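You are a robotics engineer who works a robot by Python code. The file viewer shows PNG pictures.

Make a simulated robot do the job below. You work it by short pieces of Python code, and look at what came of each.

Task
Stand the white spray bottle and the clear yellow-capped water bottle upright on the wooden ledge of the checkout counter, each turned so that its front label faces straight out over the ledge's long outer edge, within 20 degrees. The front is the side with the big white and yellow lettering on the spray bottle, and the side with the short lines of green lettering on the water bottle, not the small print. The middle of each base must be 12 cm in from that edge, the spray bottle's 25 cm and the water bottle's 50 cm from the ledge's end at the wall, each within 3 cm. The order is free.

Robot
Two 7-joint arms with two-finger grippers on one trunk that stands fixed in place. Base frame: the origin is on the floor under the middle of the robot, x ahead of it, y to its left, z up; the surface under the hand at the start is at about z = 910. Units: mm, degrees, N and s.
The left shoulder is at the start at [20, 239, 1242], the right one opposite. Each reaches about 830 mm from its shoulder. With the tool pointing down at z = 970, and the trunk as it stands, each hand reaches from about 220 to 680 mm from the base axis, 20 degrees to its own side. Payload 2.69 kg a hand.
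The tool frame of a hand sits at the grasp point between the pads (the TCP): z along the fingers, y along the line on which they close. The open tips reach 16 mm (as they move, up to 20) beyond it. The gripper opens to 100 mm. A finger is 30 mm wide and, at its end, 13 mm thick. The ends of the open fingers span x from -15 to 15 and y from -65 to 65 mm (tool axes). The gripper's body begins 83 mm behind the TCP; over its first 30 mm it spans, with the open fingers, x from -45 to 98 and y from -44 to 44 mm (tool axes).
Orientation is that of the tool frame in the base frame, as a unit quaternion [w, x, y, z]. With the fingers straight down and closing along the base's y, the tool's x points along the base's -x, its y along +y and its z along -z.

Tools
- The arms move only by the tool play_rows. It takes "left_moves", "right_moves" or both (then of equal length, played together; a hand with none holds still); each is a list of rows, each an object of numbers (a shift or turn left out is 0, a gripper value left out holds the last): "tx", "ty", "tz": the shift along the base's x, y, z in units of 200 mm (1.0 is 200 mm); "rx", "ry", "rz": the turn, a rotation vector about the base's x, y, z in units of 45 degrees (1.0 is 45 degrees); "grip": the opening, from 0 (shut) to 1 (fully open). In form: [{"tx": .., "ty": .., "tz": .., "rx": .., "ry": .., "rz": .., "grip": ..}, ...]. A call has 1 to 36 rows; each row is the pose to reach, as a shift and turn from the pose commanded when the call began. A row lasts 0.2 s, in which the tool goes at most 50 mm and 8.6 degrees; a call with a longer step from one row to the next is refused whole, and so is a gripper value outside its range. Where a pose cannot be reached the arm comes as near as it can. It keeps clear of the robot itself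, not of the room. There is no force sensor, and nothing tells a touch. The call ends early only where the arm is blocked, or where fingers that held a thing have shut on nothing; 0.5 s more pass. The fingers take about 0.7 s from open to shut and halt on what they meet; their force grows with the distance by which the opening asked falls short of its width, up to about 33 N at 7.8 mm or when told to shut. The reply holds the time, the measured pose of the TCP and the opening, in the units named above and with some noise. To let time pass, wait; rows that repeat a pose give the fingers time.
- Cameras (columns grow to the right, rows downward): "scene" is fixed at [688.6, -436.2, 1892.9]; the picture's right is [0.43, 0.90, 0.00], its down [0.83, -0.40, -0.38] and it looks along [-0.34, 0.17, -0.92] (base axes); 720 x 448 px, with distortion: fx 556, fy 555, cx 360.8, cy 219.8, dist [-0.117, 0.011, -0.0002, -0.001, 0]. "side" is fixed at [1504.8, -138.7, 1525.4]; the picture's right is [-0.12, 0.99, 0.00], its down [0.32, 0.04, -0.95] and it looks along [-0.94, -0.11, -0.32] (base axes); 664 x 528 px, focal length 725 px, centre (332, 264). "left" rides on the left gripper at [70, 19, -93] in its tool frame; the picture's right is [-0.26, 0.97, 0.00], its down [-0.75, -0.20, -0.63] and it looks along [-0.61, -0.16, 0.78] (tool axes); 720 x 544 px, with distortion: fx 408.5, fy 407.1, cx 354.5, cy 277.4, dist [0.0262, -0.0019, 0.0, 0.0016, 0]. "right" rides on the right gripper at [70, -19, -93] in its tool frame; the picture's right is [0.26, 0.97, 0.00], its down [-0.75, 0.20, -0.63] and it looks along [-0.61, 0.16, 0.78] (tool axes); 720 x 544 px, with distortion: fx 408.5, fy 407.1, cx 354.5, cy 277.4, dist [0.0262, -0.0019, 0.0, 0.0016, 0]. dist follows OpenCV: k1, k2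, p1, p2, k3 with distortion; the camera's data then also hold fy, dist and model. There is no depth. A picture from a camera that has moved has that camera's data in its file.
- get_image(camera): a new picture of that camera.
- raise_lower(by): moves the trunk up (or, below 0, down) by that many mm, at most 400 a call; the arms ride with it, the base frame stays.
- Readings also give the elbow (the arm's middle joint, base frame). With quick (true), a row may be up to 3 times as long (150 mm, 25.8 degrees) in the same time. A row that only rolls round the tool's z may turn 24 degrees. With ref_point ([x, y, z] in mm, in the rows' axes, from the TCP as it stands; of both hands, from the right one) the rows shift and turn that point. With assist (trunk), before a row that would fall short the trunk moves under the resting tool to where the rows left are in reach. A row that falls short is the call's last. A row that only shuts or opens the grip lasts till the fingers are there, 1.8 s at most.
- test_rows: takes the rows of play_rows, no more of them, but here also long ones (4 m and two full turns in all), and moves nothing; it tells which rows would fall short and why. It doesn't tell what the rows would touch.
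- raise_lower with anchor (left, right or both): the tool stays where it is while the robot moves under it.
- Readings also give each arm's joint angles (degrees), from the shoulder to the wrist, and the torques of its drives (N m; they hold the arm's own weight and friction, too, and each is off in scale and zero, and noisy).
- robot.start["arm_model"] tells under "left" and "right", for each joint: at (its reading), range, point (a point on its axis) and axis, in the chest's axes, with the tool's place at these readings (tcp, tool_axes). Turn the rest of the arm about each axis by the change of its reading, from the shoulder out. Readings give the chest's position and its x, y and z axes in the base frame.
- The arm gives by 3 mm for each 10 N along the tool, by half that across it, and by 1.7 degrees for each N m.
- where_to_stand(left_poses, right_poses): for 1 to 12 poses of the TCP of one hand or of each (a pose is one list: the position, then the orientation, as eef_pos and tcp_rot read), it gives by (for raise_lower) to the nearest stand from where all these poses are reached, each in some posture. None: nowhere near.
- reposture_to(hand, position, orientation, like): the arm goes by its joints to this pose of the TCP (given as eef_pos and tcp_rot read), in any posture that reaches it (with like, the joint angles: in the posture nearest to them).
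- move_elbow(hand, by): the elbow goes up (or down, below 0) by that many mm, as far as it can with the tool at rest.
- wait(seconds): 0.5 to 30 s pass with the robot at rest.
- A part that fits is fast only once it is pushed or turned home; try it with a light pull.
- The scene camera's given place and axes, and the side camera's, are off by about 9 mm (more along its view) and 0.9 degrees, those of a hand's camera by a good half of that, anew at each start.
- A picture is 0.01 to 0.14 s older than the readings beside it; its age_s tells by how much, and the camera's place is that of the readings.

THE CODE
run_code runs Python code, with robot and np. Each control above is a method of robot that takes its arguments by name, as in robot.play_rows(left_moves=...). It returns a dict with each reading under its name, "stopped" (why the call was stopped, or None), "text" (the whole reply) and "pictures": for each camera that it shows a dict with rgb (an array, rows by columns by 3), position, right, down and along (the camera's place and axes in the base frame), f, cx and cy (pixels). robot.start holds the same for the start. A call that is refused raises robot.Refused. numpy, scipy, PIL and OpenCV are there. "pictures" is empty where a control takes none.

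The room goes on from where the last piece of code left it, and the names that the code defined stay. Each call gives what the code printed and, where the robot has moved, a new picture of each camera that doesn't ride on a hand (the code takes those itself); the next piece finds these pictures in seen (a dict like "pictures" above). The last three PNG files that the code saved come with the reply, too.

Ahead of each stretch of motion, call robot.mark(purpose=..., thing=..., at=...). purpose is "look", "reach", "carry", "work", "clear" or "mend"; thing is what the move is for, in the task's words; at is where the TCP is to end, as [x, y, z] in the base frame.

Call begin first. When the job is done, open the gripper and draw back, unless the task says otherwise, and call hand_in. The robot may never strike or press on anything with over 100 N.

Request:
begin()

```text
The code runs in /workdir/runs/start0.
t: 0.0
left_eef_pos: [429.9, -36.9, 1194.4]
left_tcp_rot: [0.0, 0.0, 1.0, 0.0]
left_width: 99.7
left_joint angles: [147.4, -8.8, 43.1, 83.5, -18.2, -66.9, 48.5]
left_joint torques: [13.83, 7.07, 1.76, -5.78, -0.01, -0.01, -0.12]
left_elbow: [210.3, 171.3, 1495.9]
right_eef_pos: [409.5, -432.1, 1199.2]
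right_tcp_rot: [0.0, 0.0, 1.0, 0.002]
right_width: 99.8
right_joint angles: [162.6, 11.2, -24.8, 99.2, -2.1, -59.6, -25.9]
right_joint torques: [11.35, -6.02, 0.21, -6.1, 0.05, 0.03, -0.06]
right_elbow: [136.7, -312.7, 1532.6]
trunk travel left (down, up): [-468.0, 222.0]
chest position: [20.9, -1.0, 1241.2]
chest axes: [[0.9999, -0.0001, -0.0172], [0.0001, 1.0, 0.0001], [0.0172, -0.0001, 0.9999]]
at 0 s; pictures: scene, side
```

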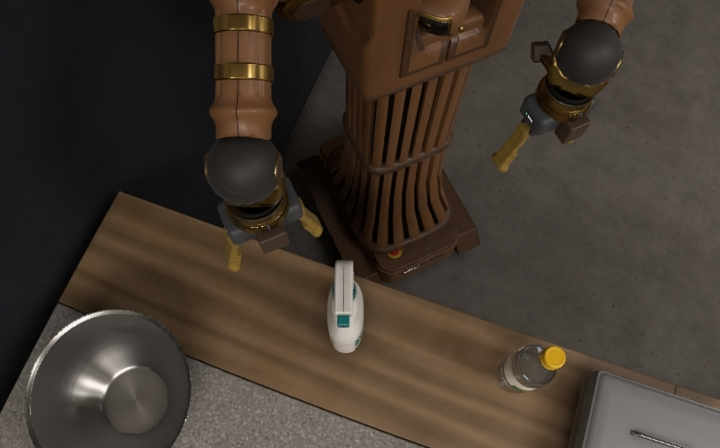

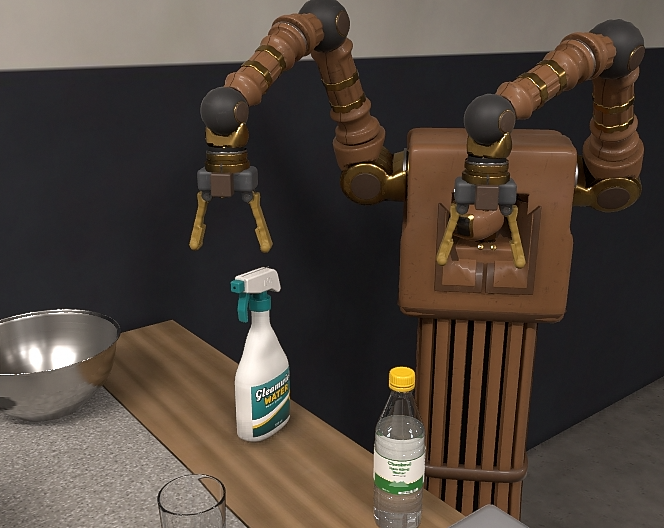

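```python
import cv2, json
from PIL import Image
print(robot.start.keys())
P0=robot.start['pictures']
for k,v in P0.items():
    print(k,{a:b for a,b in v.items() if a!='rgb'})
print(robot.start['arm_model'])
L=robot.get_image(camera='left'); R=robot.get_image(camera='right')
print(L['text']); 
for r in (L,R):
    for k,v in r['pictures'].items():
        print(k,{a:b for a,b in v.items() if a!='rgb'})
L0=L['pictures']['left']; R0=R['pictures']['right']
def save(rgb,name,s=2,box=None):
    im=Image.fromarray(np.asarray(rgb).astype(np.uint8))
    if box: im=im.crop(box)
    im=im.resize((int(im.width*s),int(im.height*s)),Image.LANCZOS); im.save(name)
save(L0['rgb'],'l0.png',1.5); save(R0['rgb'],'r0.png',1.5); save(P0['scene']['rgb'],'s0.png',2)
```

```text
dict_keys(['stopped', 'text', 't', 'left_eef_pos', 'left_tcp_rot', 'left_width', 'left_joint angles', 'left_joint torques', 'left_elbow', 'right_eef_pos', 'right_tcp_rot', 'right_width', 'right_joint angles', 'right_joint torques', 'right_elbow', 'trunk travel left (down, up)', 'chest position', 'chest axes', 'pictures', 'arm_model'])
scene {'position': array([ 688.6, -436.2, 1892.9]), 'right': array([0.4348, 0.9005, 0.    ]), 'down': array([ 0.8326, -0.4021, -0.3808]), 'along': array([-0.3429,  0.1656, -0.9246]), 'f': 556.0, 'cx': 360.8, 'cy': 219.8, 'fy': 555.0, 'dist': array([-0.117 ,  0.011 , -0.0002, -0.001 ,  0.    ]), 'model': 'radial', 'age_s': 0.03}
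right {'position': array([ 339. , -452. , 1291.5]), 'right': array([-0.2565,  0.9666,  0.0037]), 'down': array([0.7499, 0.1966, 0.6317]), 'along': array([ 0.6098,  0.1649, -0.7752]), 'f': 408.5, 'cx': 354.5, 'cy': 277.4, 'fy': 407.1, 'dist': array([ 0.0262, -0.0019,  0.    ,  0.0016,  0.    ]), 'model': 'radial', 'age_s': 0.05}
left {'position': array([ 359.5,  -18.1, 1286.8]), 'right': array([0.2592, 0.9658, 0.0018]), 'down': array([ 0.7504, -0.2026,  0.6291]), 'along': array([ 0.608 , -0.1616, -0.7773]), 'f': 408.5, 'cx': 354.5, 'cy': 277.4, 'fy': 407.1, 'dist': array([ 0.0262, -0.0019,  0.    ,  0.0016,  0.    ]), 'model': 'radial', 'age_s': 0.025}
side {'position': array([1504.8, -138.7, 1525.4]), 'right': array([-0.121 ,  0.9926,  0.    ]), 'down': array([ 0.3201,  0.039 , -0.9466]), 'along': array([-0.9396, -0.1146, -0.3224]), 'f': 725.3, 'cx': 332.0, 'cy': 264.0, 'age_s': 0.052}
{'left': {'at': [147.39, -8.77, 43.08, 83.46, -18.15, -66.9, 48.49], 'range': [[-66.0, 170.0], [-23.0, 147.0], [-147.0, 147.0], [2.0, 144.0], [-164.0, 164.0], [-115.0, 115.0], [-172.0, 172.0]], 'point': [[-1.4, 169.9, 0.4], [-1.4, 238.9, 0.4], [48.7, 224.1, 81.8], [182.4, 169.8, 257.8], [255.0, 102.0, 248.6], [381.0, -37.2, 173.1], [382.9, -37.1, 118.2]], 'axis': [[0.0, -1.0, 0.0001], [-0.8515, 0.0, 0.5244], [-0.5182, 0.1525, -0.8415], [0.64, 0.7218, -0.2633], [-0.6226, 0.688, 0.3728], [-0.7484, -0.6627, -0.027], [-0.0341, -0.0022, 0.9994]], 'slides': [False, False, False, False, False, False, False], 'tcp': [388.0, -36.8, -31.7], 'tool_axes': [[-0.9994, 0.0001, -0.0341], [0.0, 1.0, 0.0022], [0.0341, 0.0022, -0.9994]]}, 'right': {'at': [162.6, 11.18, -24.78, 99.2, -2.14, -59.59, -25.87], 'range': [[-66.0, 170.0], [-23.0, 147.0], [-147.0, 147.0], [2.0, 144.0], [-164.0, 164.0], [-115.0, 115.0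], [-172.0, 172.0]], 'point': [[-1.4, -169.7, 0.4], [-1.4, -238.7, 0.4], [25.4, -257.5, 91.5], [113.0, -313.4, 294.0], [200.6, -356.7, 274.1], [361.0, -432.5, 176.8], [362.9, -432.4, 121.9]], 'axis': [[0.0, -1.0, 0.0001], [0.9593, 0.0, -0.2825], [0.2771, -0.1937, 0.9411], [0.4518, 0.8907, 0.0503], [0.7928, -0.3749, -0.4806], [-0.4362, -0.8997, -0.0176], [0.034, 0.003, -0.9994]], 'slides': [False, False, False, False, False, False, False], 'tcp': [368.0, -431.9, -28.0], 'tool_axes': [[-0.9994, 0.0002, -0.034], [0.0001, 1.0, 0.003], [0.034, 0.003, -0.9994]]}}
taken
left {'position': array([ 359.5,  -18.1, 1286.8]), 'right': array([0.2592, 0.9658, 0.0018]), 'down': array([ 0.7504, -0.2026,  0.6291]), 'along': array([ 0.608 , -0.1616, -0.7773]), 'f': 408.5, 'cx': 354.5, 'cy': 277.4, 'fy': 407.1, 'dist': array([ 0.0262, -0.0019,  0.    ,  0.0016,  0.    ]), 'model': 'radial', 'age_s': 0.025}
right {'position': array([ 339. , -452. , 1291.5]), 'right': array([-0.2565,  0.9666,  0.0037]), 'down': array([0.7499, 0.1966, 0.6317]), 'along': array([ 0.6098,  0.1649, -0.7752]), 'f': 408.5, 'cx': 354.5, 'cy': 277.4, 'fy': 407.1, 'dist': array([ 0.0262, -0.0019,  0.    ,  0.0016,  0.    ]), 'model': 'radial', 'age_s': 0.05}
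at 0 s; pictures: l0.png, r0.png, s0.png
```

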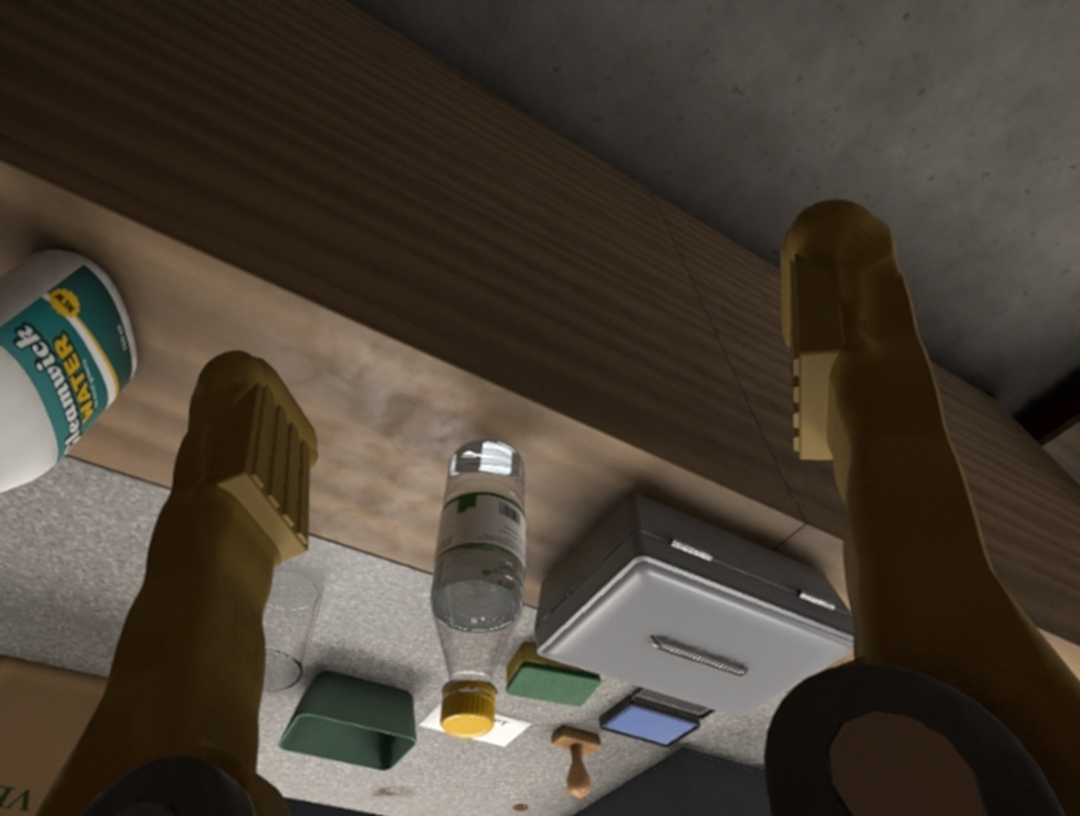

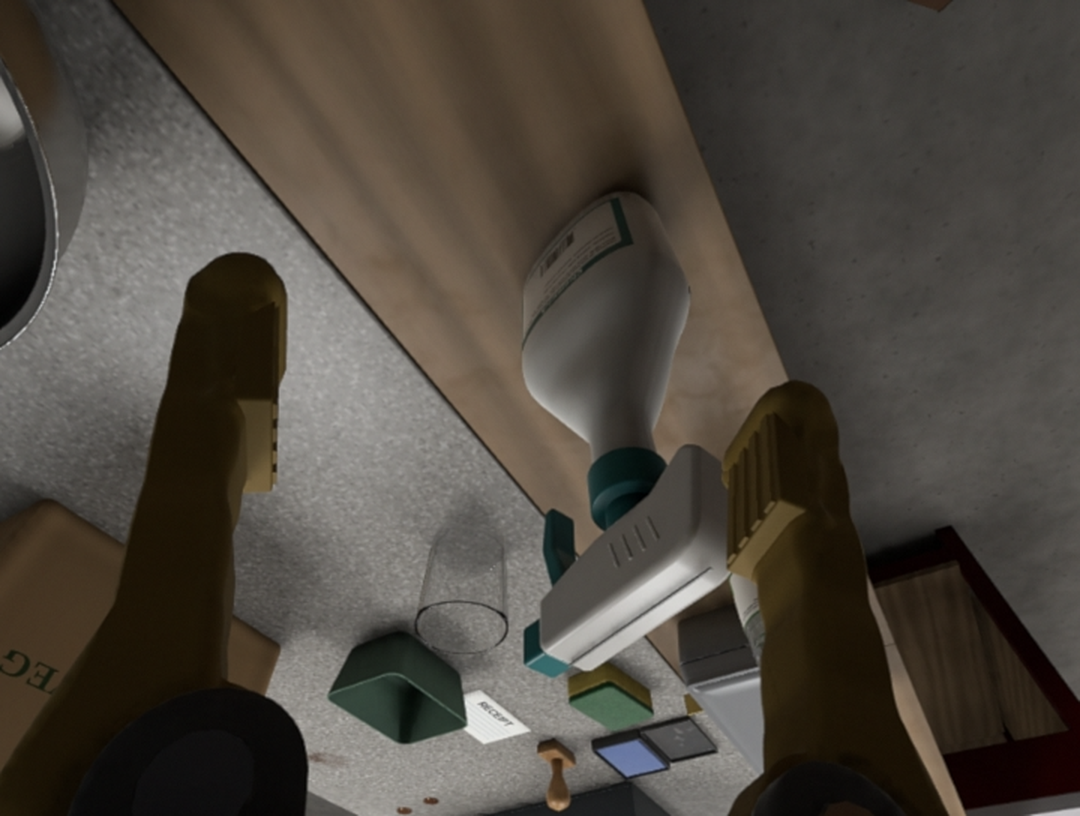

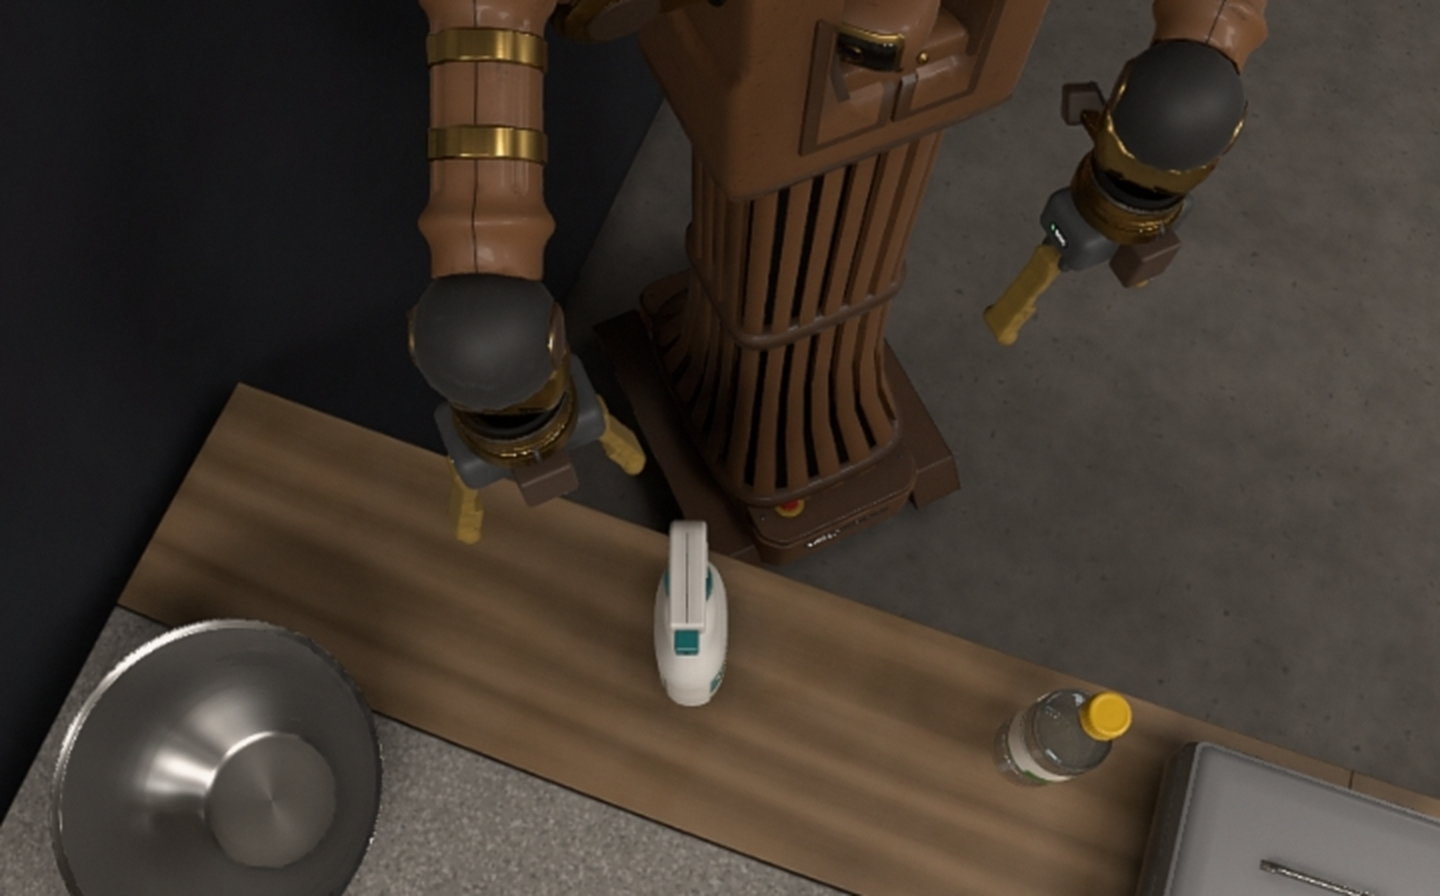

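```python
def KD(c):
    K=np.array([[c['f'],0,c['cx']],[0,c.get('fy',c['f']),c['cy']],[0,0,1.]])
    D=np.array(c.get('dist',np.zeros(5)),float)
    return K,D
def ray(c,uv):
    K,D=KD(c)
    p=cv2.undistortPointsIter(np.array([[uv]],float),K,D,None,None,(3,100,1e-9))[0,0]
    d=p[0]*np.array(c['right'])+p[1]*np.array(c['down'])+np.array(c['along'])
    return np.array(c['position'],float),d/np.linalg.norm(d)
def onz(c,uv,z):
    o,d=ray(c,uv); return o+d*(z-o[2])/d[2]
def proj(c,P):
    P=np.atleast_2d(np.array(P,float))-np.array(c['position'])
    Rm=np.array([c['right'],c['down'],c['along']]); Q=P@Rm.T
    K,D=KD(c)
    return cv2.projectPoints(Q,np.zeros(3),np.zeros(3),K,D)[0][:,0]
def tri(*obs):
    A=np.zeros((3,3));b=np.zeros(3);rs=[]
    for c,uv in obs:
        o,d=ray(c,uv);M=np.eye(3)-np.outer(d,d);A+=M;b+=M@o;rs.append((o,M))
    X=np.linalg.solve(A,b)
    return X,[round(float(np.linalg.norm(M@(X-o))),1) for o,M in rs]
np.set_printoptions(precision=2,suppress=True)
S0=P0['scene'];D0=P0['side']
print('corner',tri((S0,(119.5,191.3)),(D0,(171,320))))
print('inner corner',tri((S0,(58.5,302)),))if 0 else None
for uv in [(119.5,191.3),(58.5,302),(225,228),(400,289.5),(590,357),(720,400),(187,355),(420,447)]:
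    print(uv,onz(S0,uv,910))
print('side')
for uv in [(171,320),(119,332),(290,399),(375,458),(460,512),(105,386),(240,519)]:
    print(uv,onz(D0,uv,910))
print('left')
for uv in [(0,160),(400,338),(630,452),(840,540),(70,458),(310,535),(430,572)]:
    print(uv,onz(L0,np.array(uv)/1.5,910))
print('right')
for uv in [(642,0),(787,380),(112,0),(545,513),(960,810)]:
    print(uv,onz(R0,np.array(uv)/1.5,910))
print('cap',tri((S0,(554,356.5)),(D0,(402,371)),(L0,(467/1.5,723/1.5))))
save(D0['rgb'],'a.png',4,(200,250,460,528)); save(S0['rgb'],'b.png',5,(300,240,600,420)); save(D0['rgb'],'c.png',4,(0,280,260,528))
```

```text
corner (array([  37.09, -681.33,  872.66]), [5.6, 5.6])
(119.5, 191.3) [  59.02 -667.33  910.  ]
(58.5, 302) [ 228.55 -840.86  910.  ]
(225, 228) [ 226.47 -501.42  910.  ]
(400, 289.5) [ 479.08 -255.66  910.  ]
(590, 357) [740.37  -7.34 910.  ]
(720, 400) [920.06 168.32 910.  ]
(187, 355) [ 423.71 -649.11  910.  ]
(420, 447) [ 736.67 -349.61  910.  ]
side
(171, 320) [ 122.98 -655.19  910.  ]
(119, 332) [ 196.53 -741.07  910.  ]
(290, 399) [ 427.26 -342.13  910.  ]
(375, 458) [ 584.09 -187.16  910.  ]
(460, 512) [693.72 -68.3  910.  ]
(105, 386) [ 421.4 -673.7  910. ]
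(240, 519) [ 742.4  -351.72  910.  ]
left
(0, 160) [ 387.89 -345.59  910.  ]
(400, 338) [ 559.92 -168.84  910.  ]
(630, 452) [712.62 -27.71 910.  ]
(840, 540) [874.35 143.51 910.  ]
(70, 458) [ 597.87 -476.61  910.  ]
(310, 535) [ 738.73 -333.85  910.  ]
(430, 572) [ 821.11 -246.06  910.  ]
right
(642, 0) [ 358.05 -387.25  910.  ]
(787, 380) [ 555.24 -191.62  910.  ]
(112, 0) [ 428.49 -648.22  910.  ]
(545, 513) [ 747.76 -329.39  910.  ]
(960, 810) [1263.63  513.38  910.  ]
cap (array([ 705.41, -148.39, 1118.9 ]), [3.6, 2.6, 1.6])
at 0 s; pictures: a.png, b.png, c.png
```

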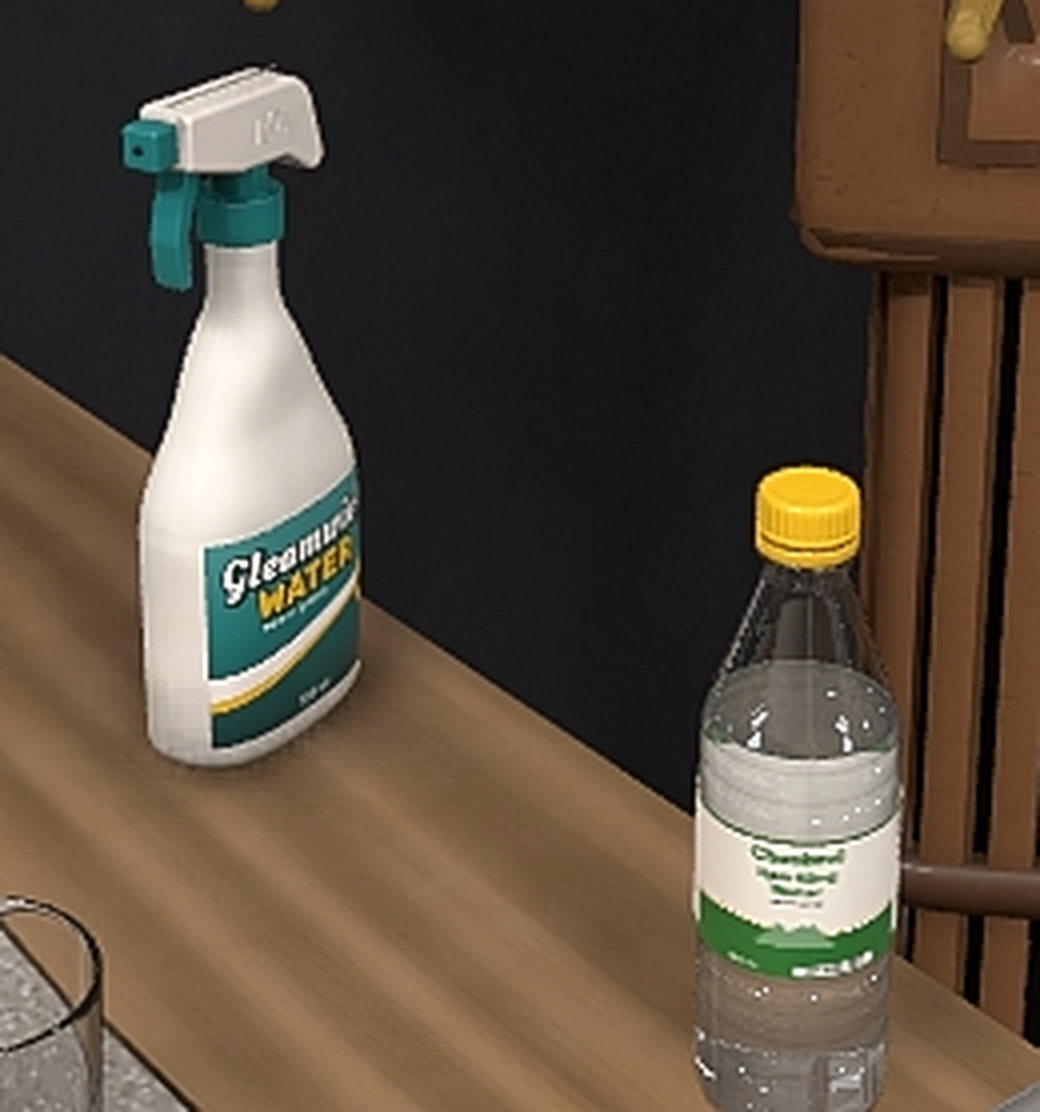

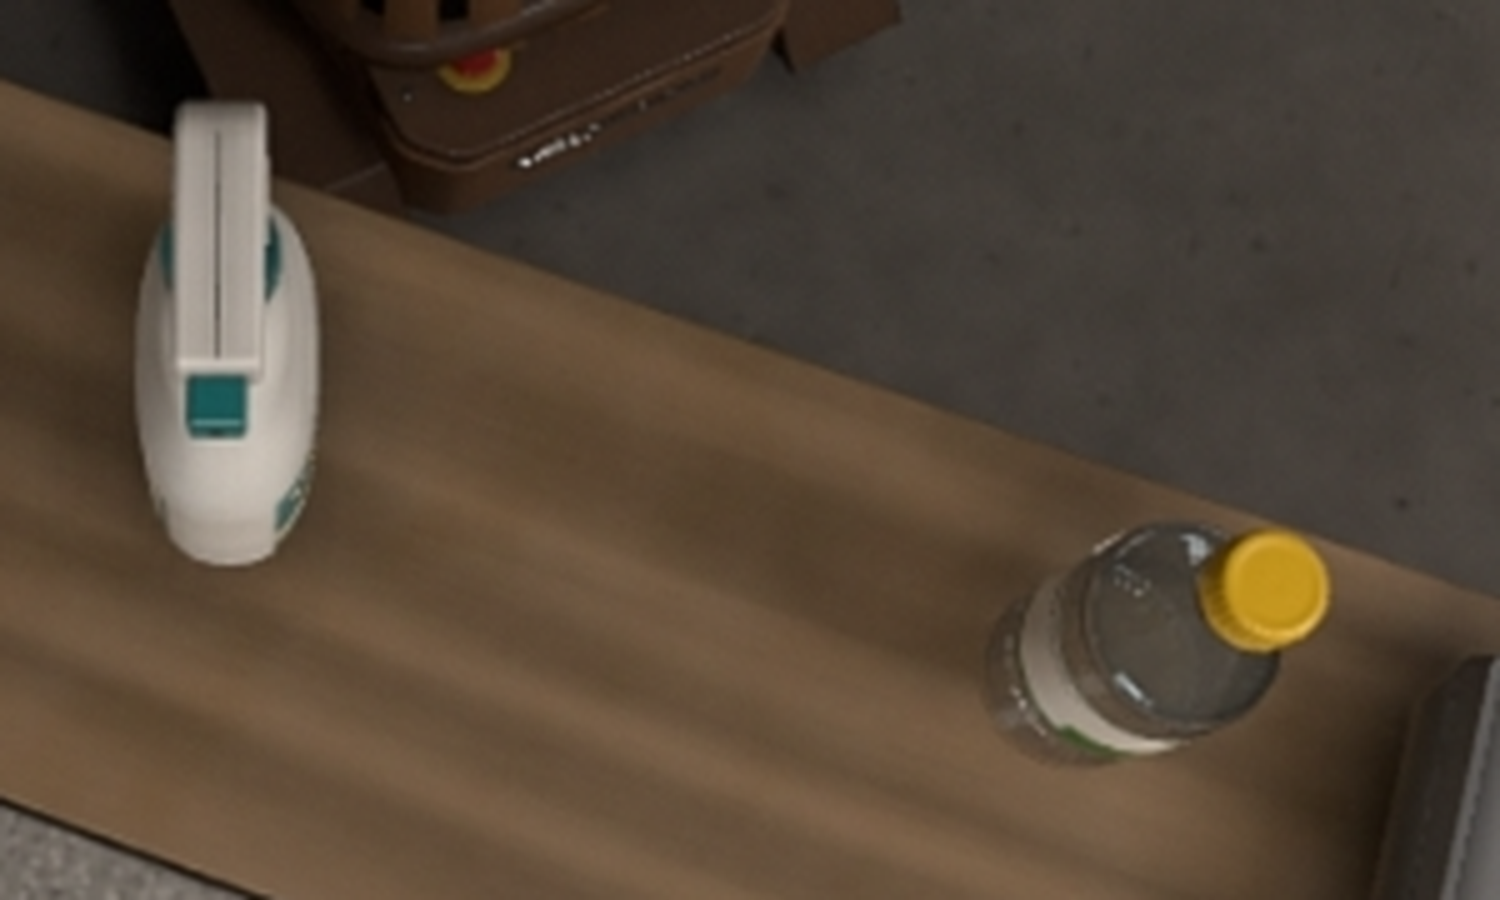

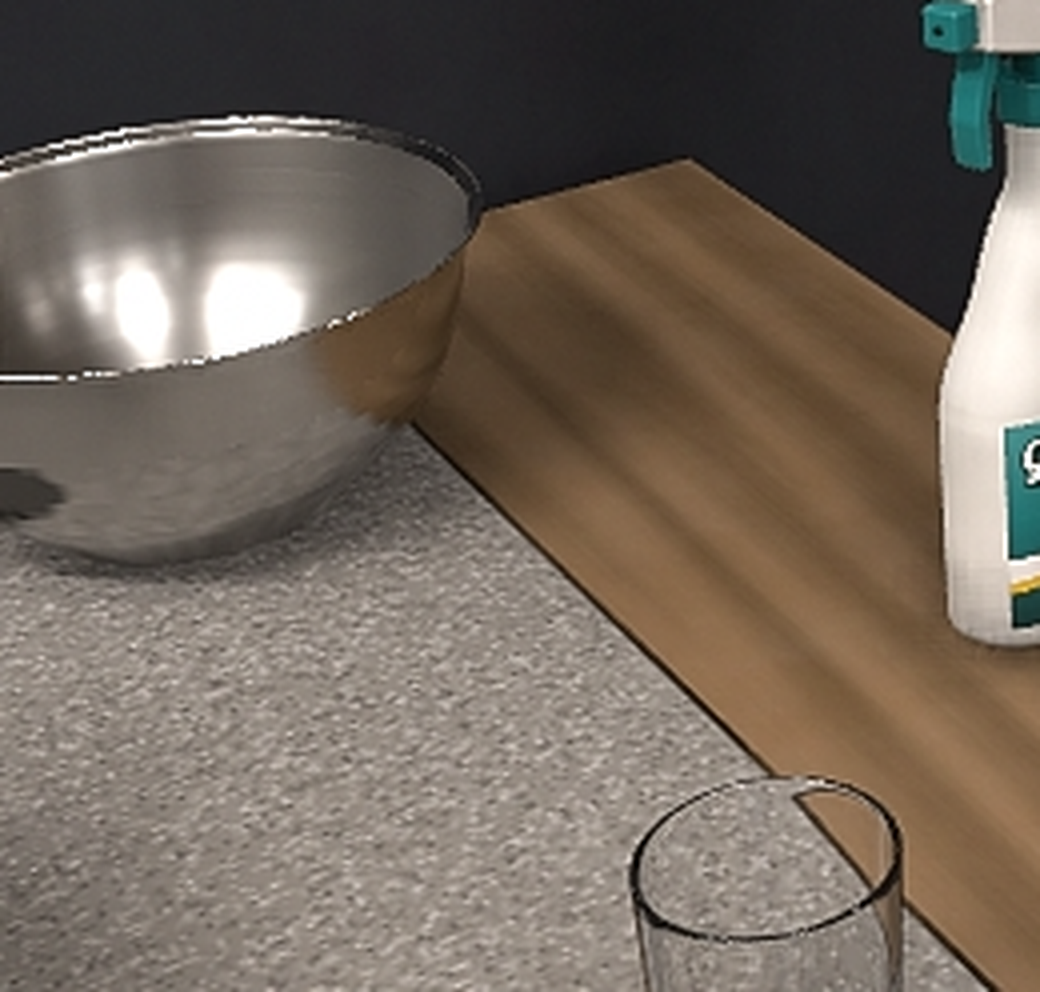

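```python
from scipy.ndimage import map_coordinates, gaussian_filter
def edgepts(c,a,b,n=12,hw=5,dark=False):
    im=np.asarray(c['rgb']).astype(float); im=gaussian_filter(im,(0.7,0.7,0))
    a=np.array(a,float);b=np.array(b,float);t=(b-a)/np.linalg.norm(b-a);nn=np.array([-t[1],t[0]])
    out=[]
    s=np.arange(-hw,hw+.01,.1)
    for f in np.linspace(0,1,n):
        p=a+f*(b-a)
        prof=0
        for k in (-2,-1,0,1,2):
            q=p+k*t+s[:,None]*nn
            prof=prof+np.stack([map_coordinates(im[...,ch],[q[:,1],q[:,0]],order=3,mode='nearest') for ch in range(3)],1)
        if dark: i=np.argmin(prof.sum(1))
        else: i=np.argmax(np.linalg.norm(np.gradient(prof,axis=0),axis=1))
        out.append(p+s[i]*nn)
    return np.array(out)
E={}
E['S_out']=np.vstack([edgepts(S0,(125,193),(218,226),6),edgepts(S0,(290,251),(328,264),3),edgepts(S0,(390,286),(520,332),7),edgepts(S0,(620,367),(712,397),4,3)])
E['S_end']=edgepts(S0,(116,197),(62,296),8)
E['S_in']=np.vstack([edgepts(S0,(63,304),(80,311),2,dark=True),edgepts(S0,(193,358),(410,443),10,dark=True)])
E['D_out']=np.vstack([edgepts(D0,(178,323),(232,359),5),edgepts(D0,(297,404),(368,452),6),edgepts(D0,(430,493),(455,510),3)])
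E['D_end']=edgepts(D0,(125,332),(166,321),5)
E['D_in']=edgepts(D0,(108,390),(188,469),8,dark=True)
E['L_out']=np.vstack([edgepts(L0,(5,109),(410,297),14),edgepts(L0,(470,322),(550,356),4)])
E['L_in']=np.vstack([edgepts(L0,(55,308),(108,324),3,dark=True),edgepts(L0,(212,358),(282,380),4,dark=True)])
E['R_out']=np.vstack([edgepts(R0,(430,5),(521,245),12),edgepts(R0,(590,418),(636,530),4)])
E['R_in']=edgepts(R0,(80,6),(358,336),14,dark=True)
cams={'S':S0,'D':D0,'L':L0,'R':R0}
def draw(c,pts,name,s=2,box=None,col=(255,0,0)):
    im=np.asarray(c['rgb']).astype(np.uint8)
    x0,y0=0,0
    if box: x0,y0,x1,y1=box; im=im[y0:y1,x0:x1]
    im=cv2.resize(im,None,fx=s,fy=s,interpolation=cv2.INTER_CUBIC)
    for p in pts:
        cv2.circle(im,(int(round((p[0]-x0+.5)*s-.5)),int(round((p[1]-y0+.5)*s-.5))),2,col,-1)
    if name: Image.fromarray(im).save(name)
    return im
ims=[draw(cams[k],np.vstack([v for n,v in E.items() if n[0]==k]),None,1.5) for k in 'SDLR']
Image.fromarray(ims[0]).save('a.png');Image.fromarray(ims[1]).save('b.png');Image.fromarray(np.hstack(ims[2:])).save('c.png')
```

```text
at 0 s; pictures: a.png, b.png
```

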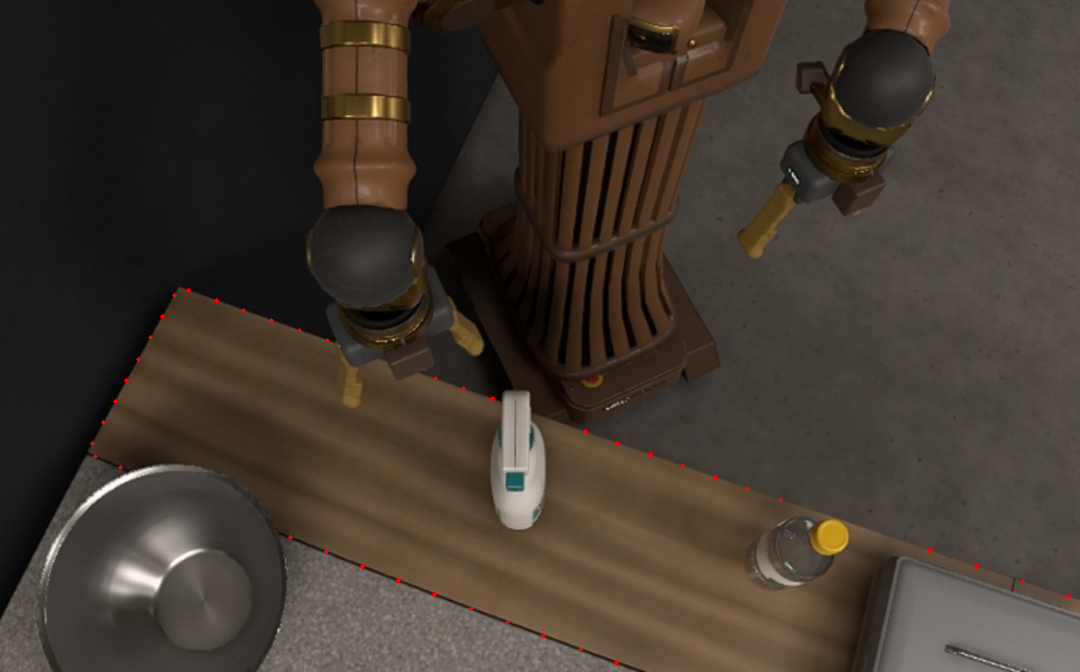

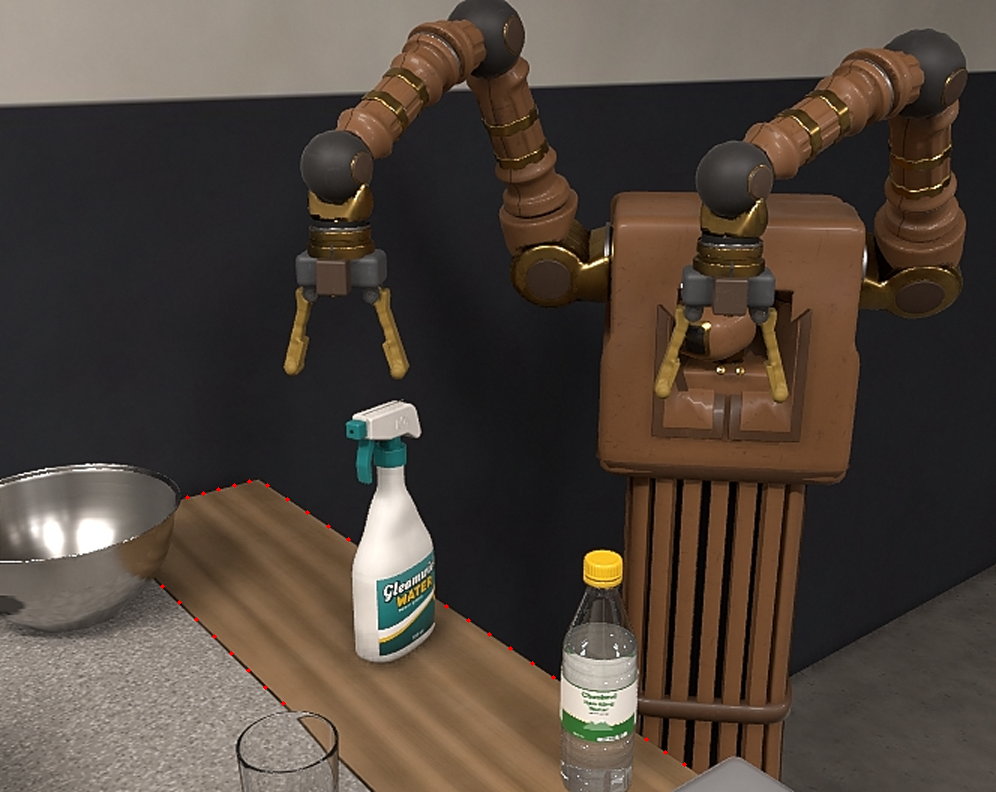

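```python
from scipy.spatial.transform import Rotation as Rot
def Rq(q): return Rot.from_quat([q[1],q[2],q[3],q[0]]).as_matrix()
def tile(c,ctr,hw=25,s=8,pts=()):
    im=np.asarray(c['rgb']).astype(np.uint8)
    im=cv2.copyMakeBorder(im,100,100,100,100,cv2.BORDER_CONSTANT)
    x0,y0=int(ctr[0])-hw,int(ctr[1])-hw
    t=cv2.resize(im[y0+100:y0+100+2*hw,x0+100:x0+100+2*hw],None,fx=s,fy=s,interpolation=cv2.INTER_CUBIC)
    t=(255*(t/255.)**0.75).astype(np.uint8)
    for x in range(x0,x0+2*hw):
        if x%10==0:
            X=int((x-x0+.5)*s);cv2.line(t,(X,0),(X,8),(0,255,255),1);cv2.putText(t,str(x),(X-12,20),0,.4,(0,255,255),1)
            for y in range(y0,y0+2*hw):
                if y%10==0: cv2.circle(t,(X,int((y-y0+.5)*s)),1,(0,255,255),-1)
    for y in range(y0,y0+2*hw):
        if y%10==0:
            Y=int((y-y0+.5)*s);cv2.line(t,(0,Y),(8,Y),(0,255,255),1);cv2.putText(t,str(y),(10,Y+4),0,.4,(0,255,255),1)
    for p in pts: cv2.circle(t,(int((p[0]-x0+.5)*s),int((p[1]-y0+.5)*s)),2,(255,0,0),-1)
    return t
def sheet(ts,name,n=3):
    while len(ts)%n: ts.append(np.zeros_like(ts[0]))
    Image.fromarray(np.vstack([np.hstack(ts[i:i+n]) for i in range(0,len(ts),n)])).save(name)
st=robot.start
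tips={}
for h in ('left','right'):
    p=np.array(st[h+'_eef_pos']);Rm=Rq(st[h+'_tcp_rot'])
    for sg in(-1,1): tips[h,sg]=p+Rm@np.array([0,sg*57.5,16])
ts=[]
for c in (S0,D0):
    for k,v in tips.items():
        uv=proj(c,v)[0];print(k,uv);ts.append(tile(c,uv,20,8,[uv]))
sheet(ts,'a.png',4)
sheet([tile(S0,(344,295),45,5),tile(D0,(256,295),45,5),tile(R0,(385,410),45,5),tile(R0,(450,340),45,5),tile(S0,(590,385),45,5),tile(L0,(400,380),45,5)],'b.png',3)
sheet([tile(S0,(554,357),25,8),tile(D0,(402,378),25,8),tile(L0,(312,472),25,8),tile(S0,(676,390),25,8),tile(L0,(530,355),25,8),tile(R0,(592,430),25,8)],'c.png',3)
```

```text
('left', -1) [494.36 164.65]
('left', 1) [558.4  135.93]
('right', -1) [234.87 263.87]
('right', 1) [312.79 229.26]
('left', -1) [445.03 254.99]
('left', 1) [521.4  257.83]
('right', -1) [199.38 239.32]
('right', 1) [268.85 241.56]
at 0 s; pictures: a.png, b.png, c.png
```

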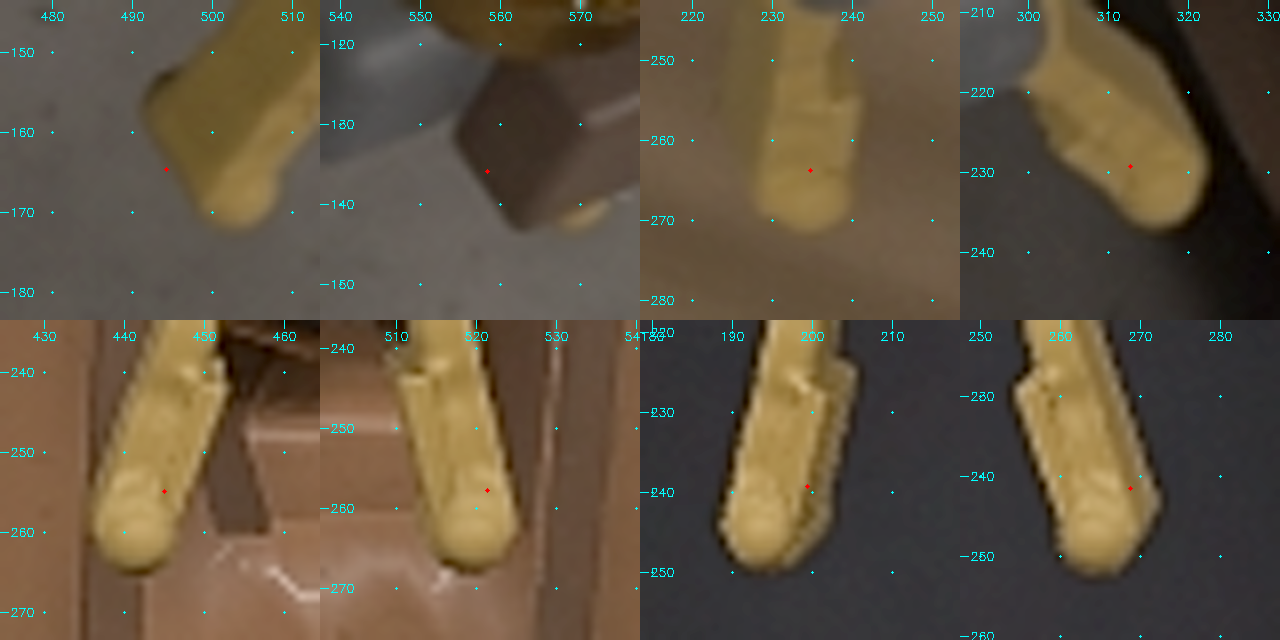

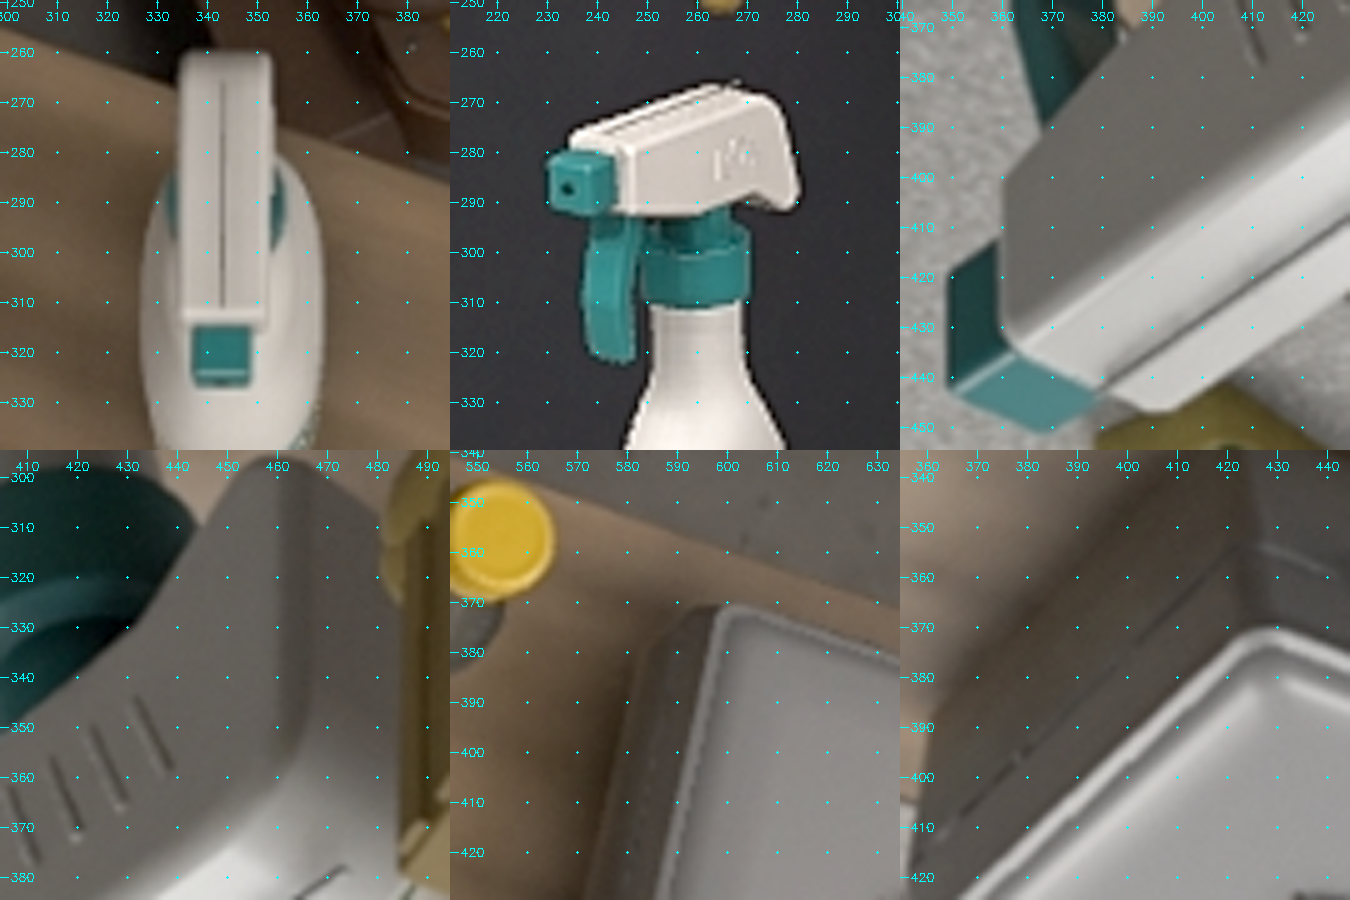

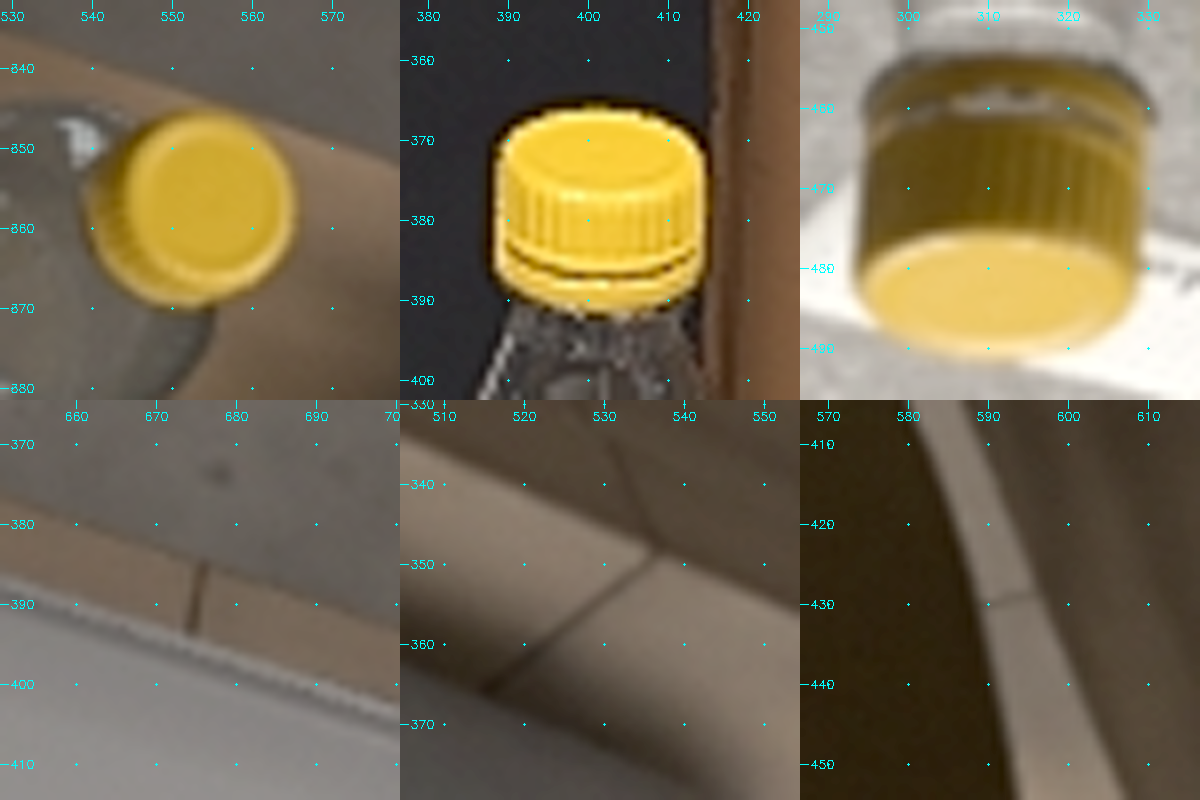

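```python
from scipy.optimize import least_squares
def corr(c,e):
    # e: rotvec (rad) and shift, in the camera's own axes
    Rm=np.array([c['right'],c['down'],c['along']],float).T
    U,_,Vt=np.linalg.svd(Rm);Rm=U@Vt
    R2=Rm@Rot.from_rotvec(e[:3]).as_matrix()
    d=dict(c);d['right'],d['down'],d['along']=R2.T;d['position']=np.array(c['position'])+Rm@e[3:6]
    return d
PTS={'cap':{'S':(554.7,356.7),'D':(401.7,371.3),'L':(311,483.3)},
'n1':{'S':(337.3,324.3),'D':(230.5,281.8),'R':(349.5,443)},
'n2':{'S':(348.3,324.3),'D':(238.3,283),'R':(367.5,451)},
'hs':{'S':(343,311),'D':(241,276.3),'R':(380,441)},
'seam':{'S':(676,385),'L':(536.7,348),'R':(595,428.7)},
'box':{'S':(600,372),'L':(427,372)}}
TIP=[('S','left',-1,(503,167.3)),('S','right',-1,(234.3,266.5)),('S','right',1,(316.3,232)),('D','left',-1,(441,259.5)),('D','left',1,(519.3,263)),('D','right',-1,(193.3,245)),('D','right',1,(264.3,247.5))]
def normed(c,uv):
    K,D=KD(c);p=cv2.undistortPointsIter(np.array(uv,float).reshape(-1,1,2),K,D,None,None,(3,100,1e-9))[:,0]
    return np.c_[p,np.ones(len(p))]
EN={k:normed(cams[k[0]],v) for k,v in E.items()}
def lineres(c,N,P,d):
    Rm=np.array([c['right'],c['down'],c['along']])
    n=Rm@np.cross(P-c['position'],d)
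    return N@n/np.linalg.norm(n[:2])*c['f']
def unpack(x):
    cs={k:corr(cams[k],x[6*i:6*i+6]) for i,k in enumerate('SDLR')}
    return cs,x[24:30],x[30:33],{k:x[33+3*i:36+3*i] for i,k in enumerate(PTS)}
def res(x,show=False):
    cs,g,tp,pts=unpack(x);r=[]
    for i,k in enumerate('SDLR'):
        f=1 if k in 'SD' else .55
        r+=list(x[6*i:6*i+3]/np.radians(.55*f))+list(x[6*i+3:6*i+6]/(np.array([5,5,8])*f))
    C=np.array(g[:3]);th=g[3];u=np.array([np.cos(th),np.sin(th),0]);v=np.array([np.sin(th),-np.cos(th),0])
    r.append((g[2]-910)/15);r.append(g[5]/2)
    for k,N in EN.items():
        P,d={'out':(C,u),'end':(C,v),'in':(C+v*g[4]+[0,0,g[5]],u)}[k[2:]]
        e=lineres(cs[k[0]],N,P,d)
        if show: print(k,e)
        r+=list(e/.8)
    for k,o in PTS.items():
        for cn,uv in o.items():
            e=proj(cs[cn],pts[k])[0]-uv;r+=list(e/(1.5 if k=='box' else .7))
            if show: print(k,cn,e)
    r+=list((tp-[-9,58,9])/[3,2,2])
    for cn,h,sg,uv in TIP:
        X=np.array(st[h+'_eef_pos'])+Rq(st[h+'_tcp_rot'])@(tp*[1,sg,1])
        e=proj(cs[cn],X)[0]-uv;r+=list(e/.8)
        if show: print(cn,h,sg,e)
    return np.array(r)
x0=np.r_[np.zeros(24),59,-667,910,np.radians(45),240,0,-9,58,9,np.concatenate([tri(*[(cams[c],uv) for c,uv in o.items()])[0] for o in PTS.values()])]
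sol=least_squares(res,x0,x_scale='jac',loss='soft_l1')
res(sol.x,True)
cs,g,tp,pts=unpack(sol.x)
sd=np.sqrt(np.diag(np.linalg.inv(sol.jac.T@sol.jac)))
for i,k in enumerate('SDLR'): print(k,np.degrees(sol.x[6*i:6*i+3]),sol.x[6*i+3:6*i+6])
print(g,np.degrees(g[3]),sd[24:30],tp,pts)
```

```text
S_out [-0.03 -0.08 -0.1  -0.11 -0.1  -0.17 -0.01  0.07 -0.24 -0.05  0.03  0.14
  0.07  0.03  0.    0.21  0.18  0.28  0.32 -0.1 ]
S_end [-0.06  0.01  0.02 -0.03  0.07  0.02  0.01  0.06]
S_in [ 0.32  0.04  0.03  0.    0.08  0.05  0.12 -0.02  0.05 -0.09 -0.13 -0.17]
D_out [-0.14 -0.17 -0.1  -0.13 -0.06  0.07 -0.05  0.03  0.   -0.02  0.06  0.14
  0.05 -0.04]
D_end [ 0.06 -0.09 -0.04 -0.09 -0.15]
D_in [-0.15 -0.12 -0.    0.02  0.05 -0.03 -0.01  0.12]
L_out [-0.08 -0.24 -0.1   0.04 -0.01  0.05  0.02  0.29  0.27  0.35 -0.06  0.04
 -0.05 -0.13 -0.12 -0.1  -0.17 -0.15]
L_in [-0.04  0.   -0.07  0.12  0.17  0.11  0.13]
R_out [-0.08  0.04 -0.02  0.06  0.16  0.09  0.05 -0.06  0.07 -0.08 -0.09  0.03
  5.54 -0.5  -0.51 -0.85]
R_in [-0.35 -0.14 -0.03  0.07  0.08  0.08  0.08  0.07  0.06  0.04  0.01 -0.02
 -0.05 -0.2 ]
cap S [-0.25 -0.16]
cap D [-0.16  0.11]
cap L [0.22 0.12]
n1 S [0.16 0.18]
n1 D [ 0.02 -0.37]
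n1 R [-0.02 -0.11]
n2 S [-0.26  0.19]
n2 D [-0.45  0.05]
n2 R [0.31 0.02]
hs S [ 0.05 -0.25]
hs D [0.63 0.16]
hs R [-0.26  0.06]
seam S [0.03 0.49]
seam L [-0.18  0.16]
seam R [ 0.76 -0.35]
box S [ 0.49 -0.08]
box L [-0.33 -0.12]
S left -1 [0.   0.58]
S right -1 [-0.08  0.08]
S right 1 [-0.07 -0.52]
D left -1 [0.27 0.53]
D left 1 [-0.09 -0.33]
D right -1 [0.21 0.07]
D right 1 [ 0.1  -0.39]
S [-0.17  0.29 -0.87] [-5.74  0.04 14.79]
D [0.44 0.09 0.19] [ 3.76 -3.12 -1.13]
L [-0.08 -0.01  0.24] [1.68 2.03 3.51]
R [ 0.52 -0.    0.  ] [ 2.03 -1.28 -5.95]
[  70.47 -666.26  907.14    0.78  238.48    0.64] 44.97044227955666 [3.49 2.26 2.42 0.   0.85 1.14] [-10.14  58.17   9.25] {'cap': array([ 699.42, -146.5 , 1124.05]), 'n1': array([ 542.02, -398.53, 1174.78]), 'n2': array([ 547.72, -386.3 , 1174.84]), 'hs': array([ 529.56, -384.96, 1178.57]), 'seam': array([850.09, 112.8 , 906.18]), 'box': array([758.38, -36.56, 985.23])}
at 0 s; pictures: none, as the robot has not moved
```

```python
ERR={k:sol.x[6*i:6*i+6].copy() for i,k in enumerate('SDLR')}
Sc,Dc,Lc,Rc=[cs[k] for k in 'SDLR']
C=g[:3].copy();th=g[3];u=np.array([np.cos(th),np.sin(th),0]);v=np.array([np.sin(th),-np.cos(th),0])
TS=C+250*u+120*v;TW=C+500*u+120*v;print(TS,TW)
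print('wristL',tri((Sc,(589,53)),(Dc,(489,118))),'wristR',tri((Sc,(243,171)),(Dc,(224,110))))
sheet([tile(D0,(262,405),45,7),tile(R0,(410,170),45,7),tile(R0,(415,310),45,7),tile(L0,(50,215),45,7)],'a.png',2)
sheet([tile(D0,(400,470),32,10),tile(L0,(320,340),40,8),tile(S0,(528,368),32,10),tile(S0,(345,325),32,10)],'b.png',2)
```

```text
[ 332.14 -574.47  907.14] [ 509.01 -397.79  907.14]
wristL (array([ 430.59,  -36.32, 1398.84]), [0.2, 0.2]) wristR (array([ 413.25, -432.06, 1403.69]), [1.4, 1.4])
at 0 s; pictures: a.png, b.png
```

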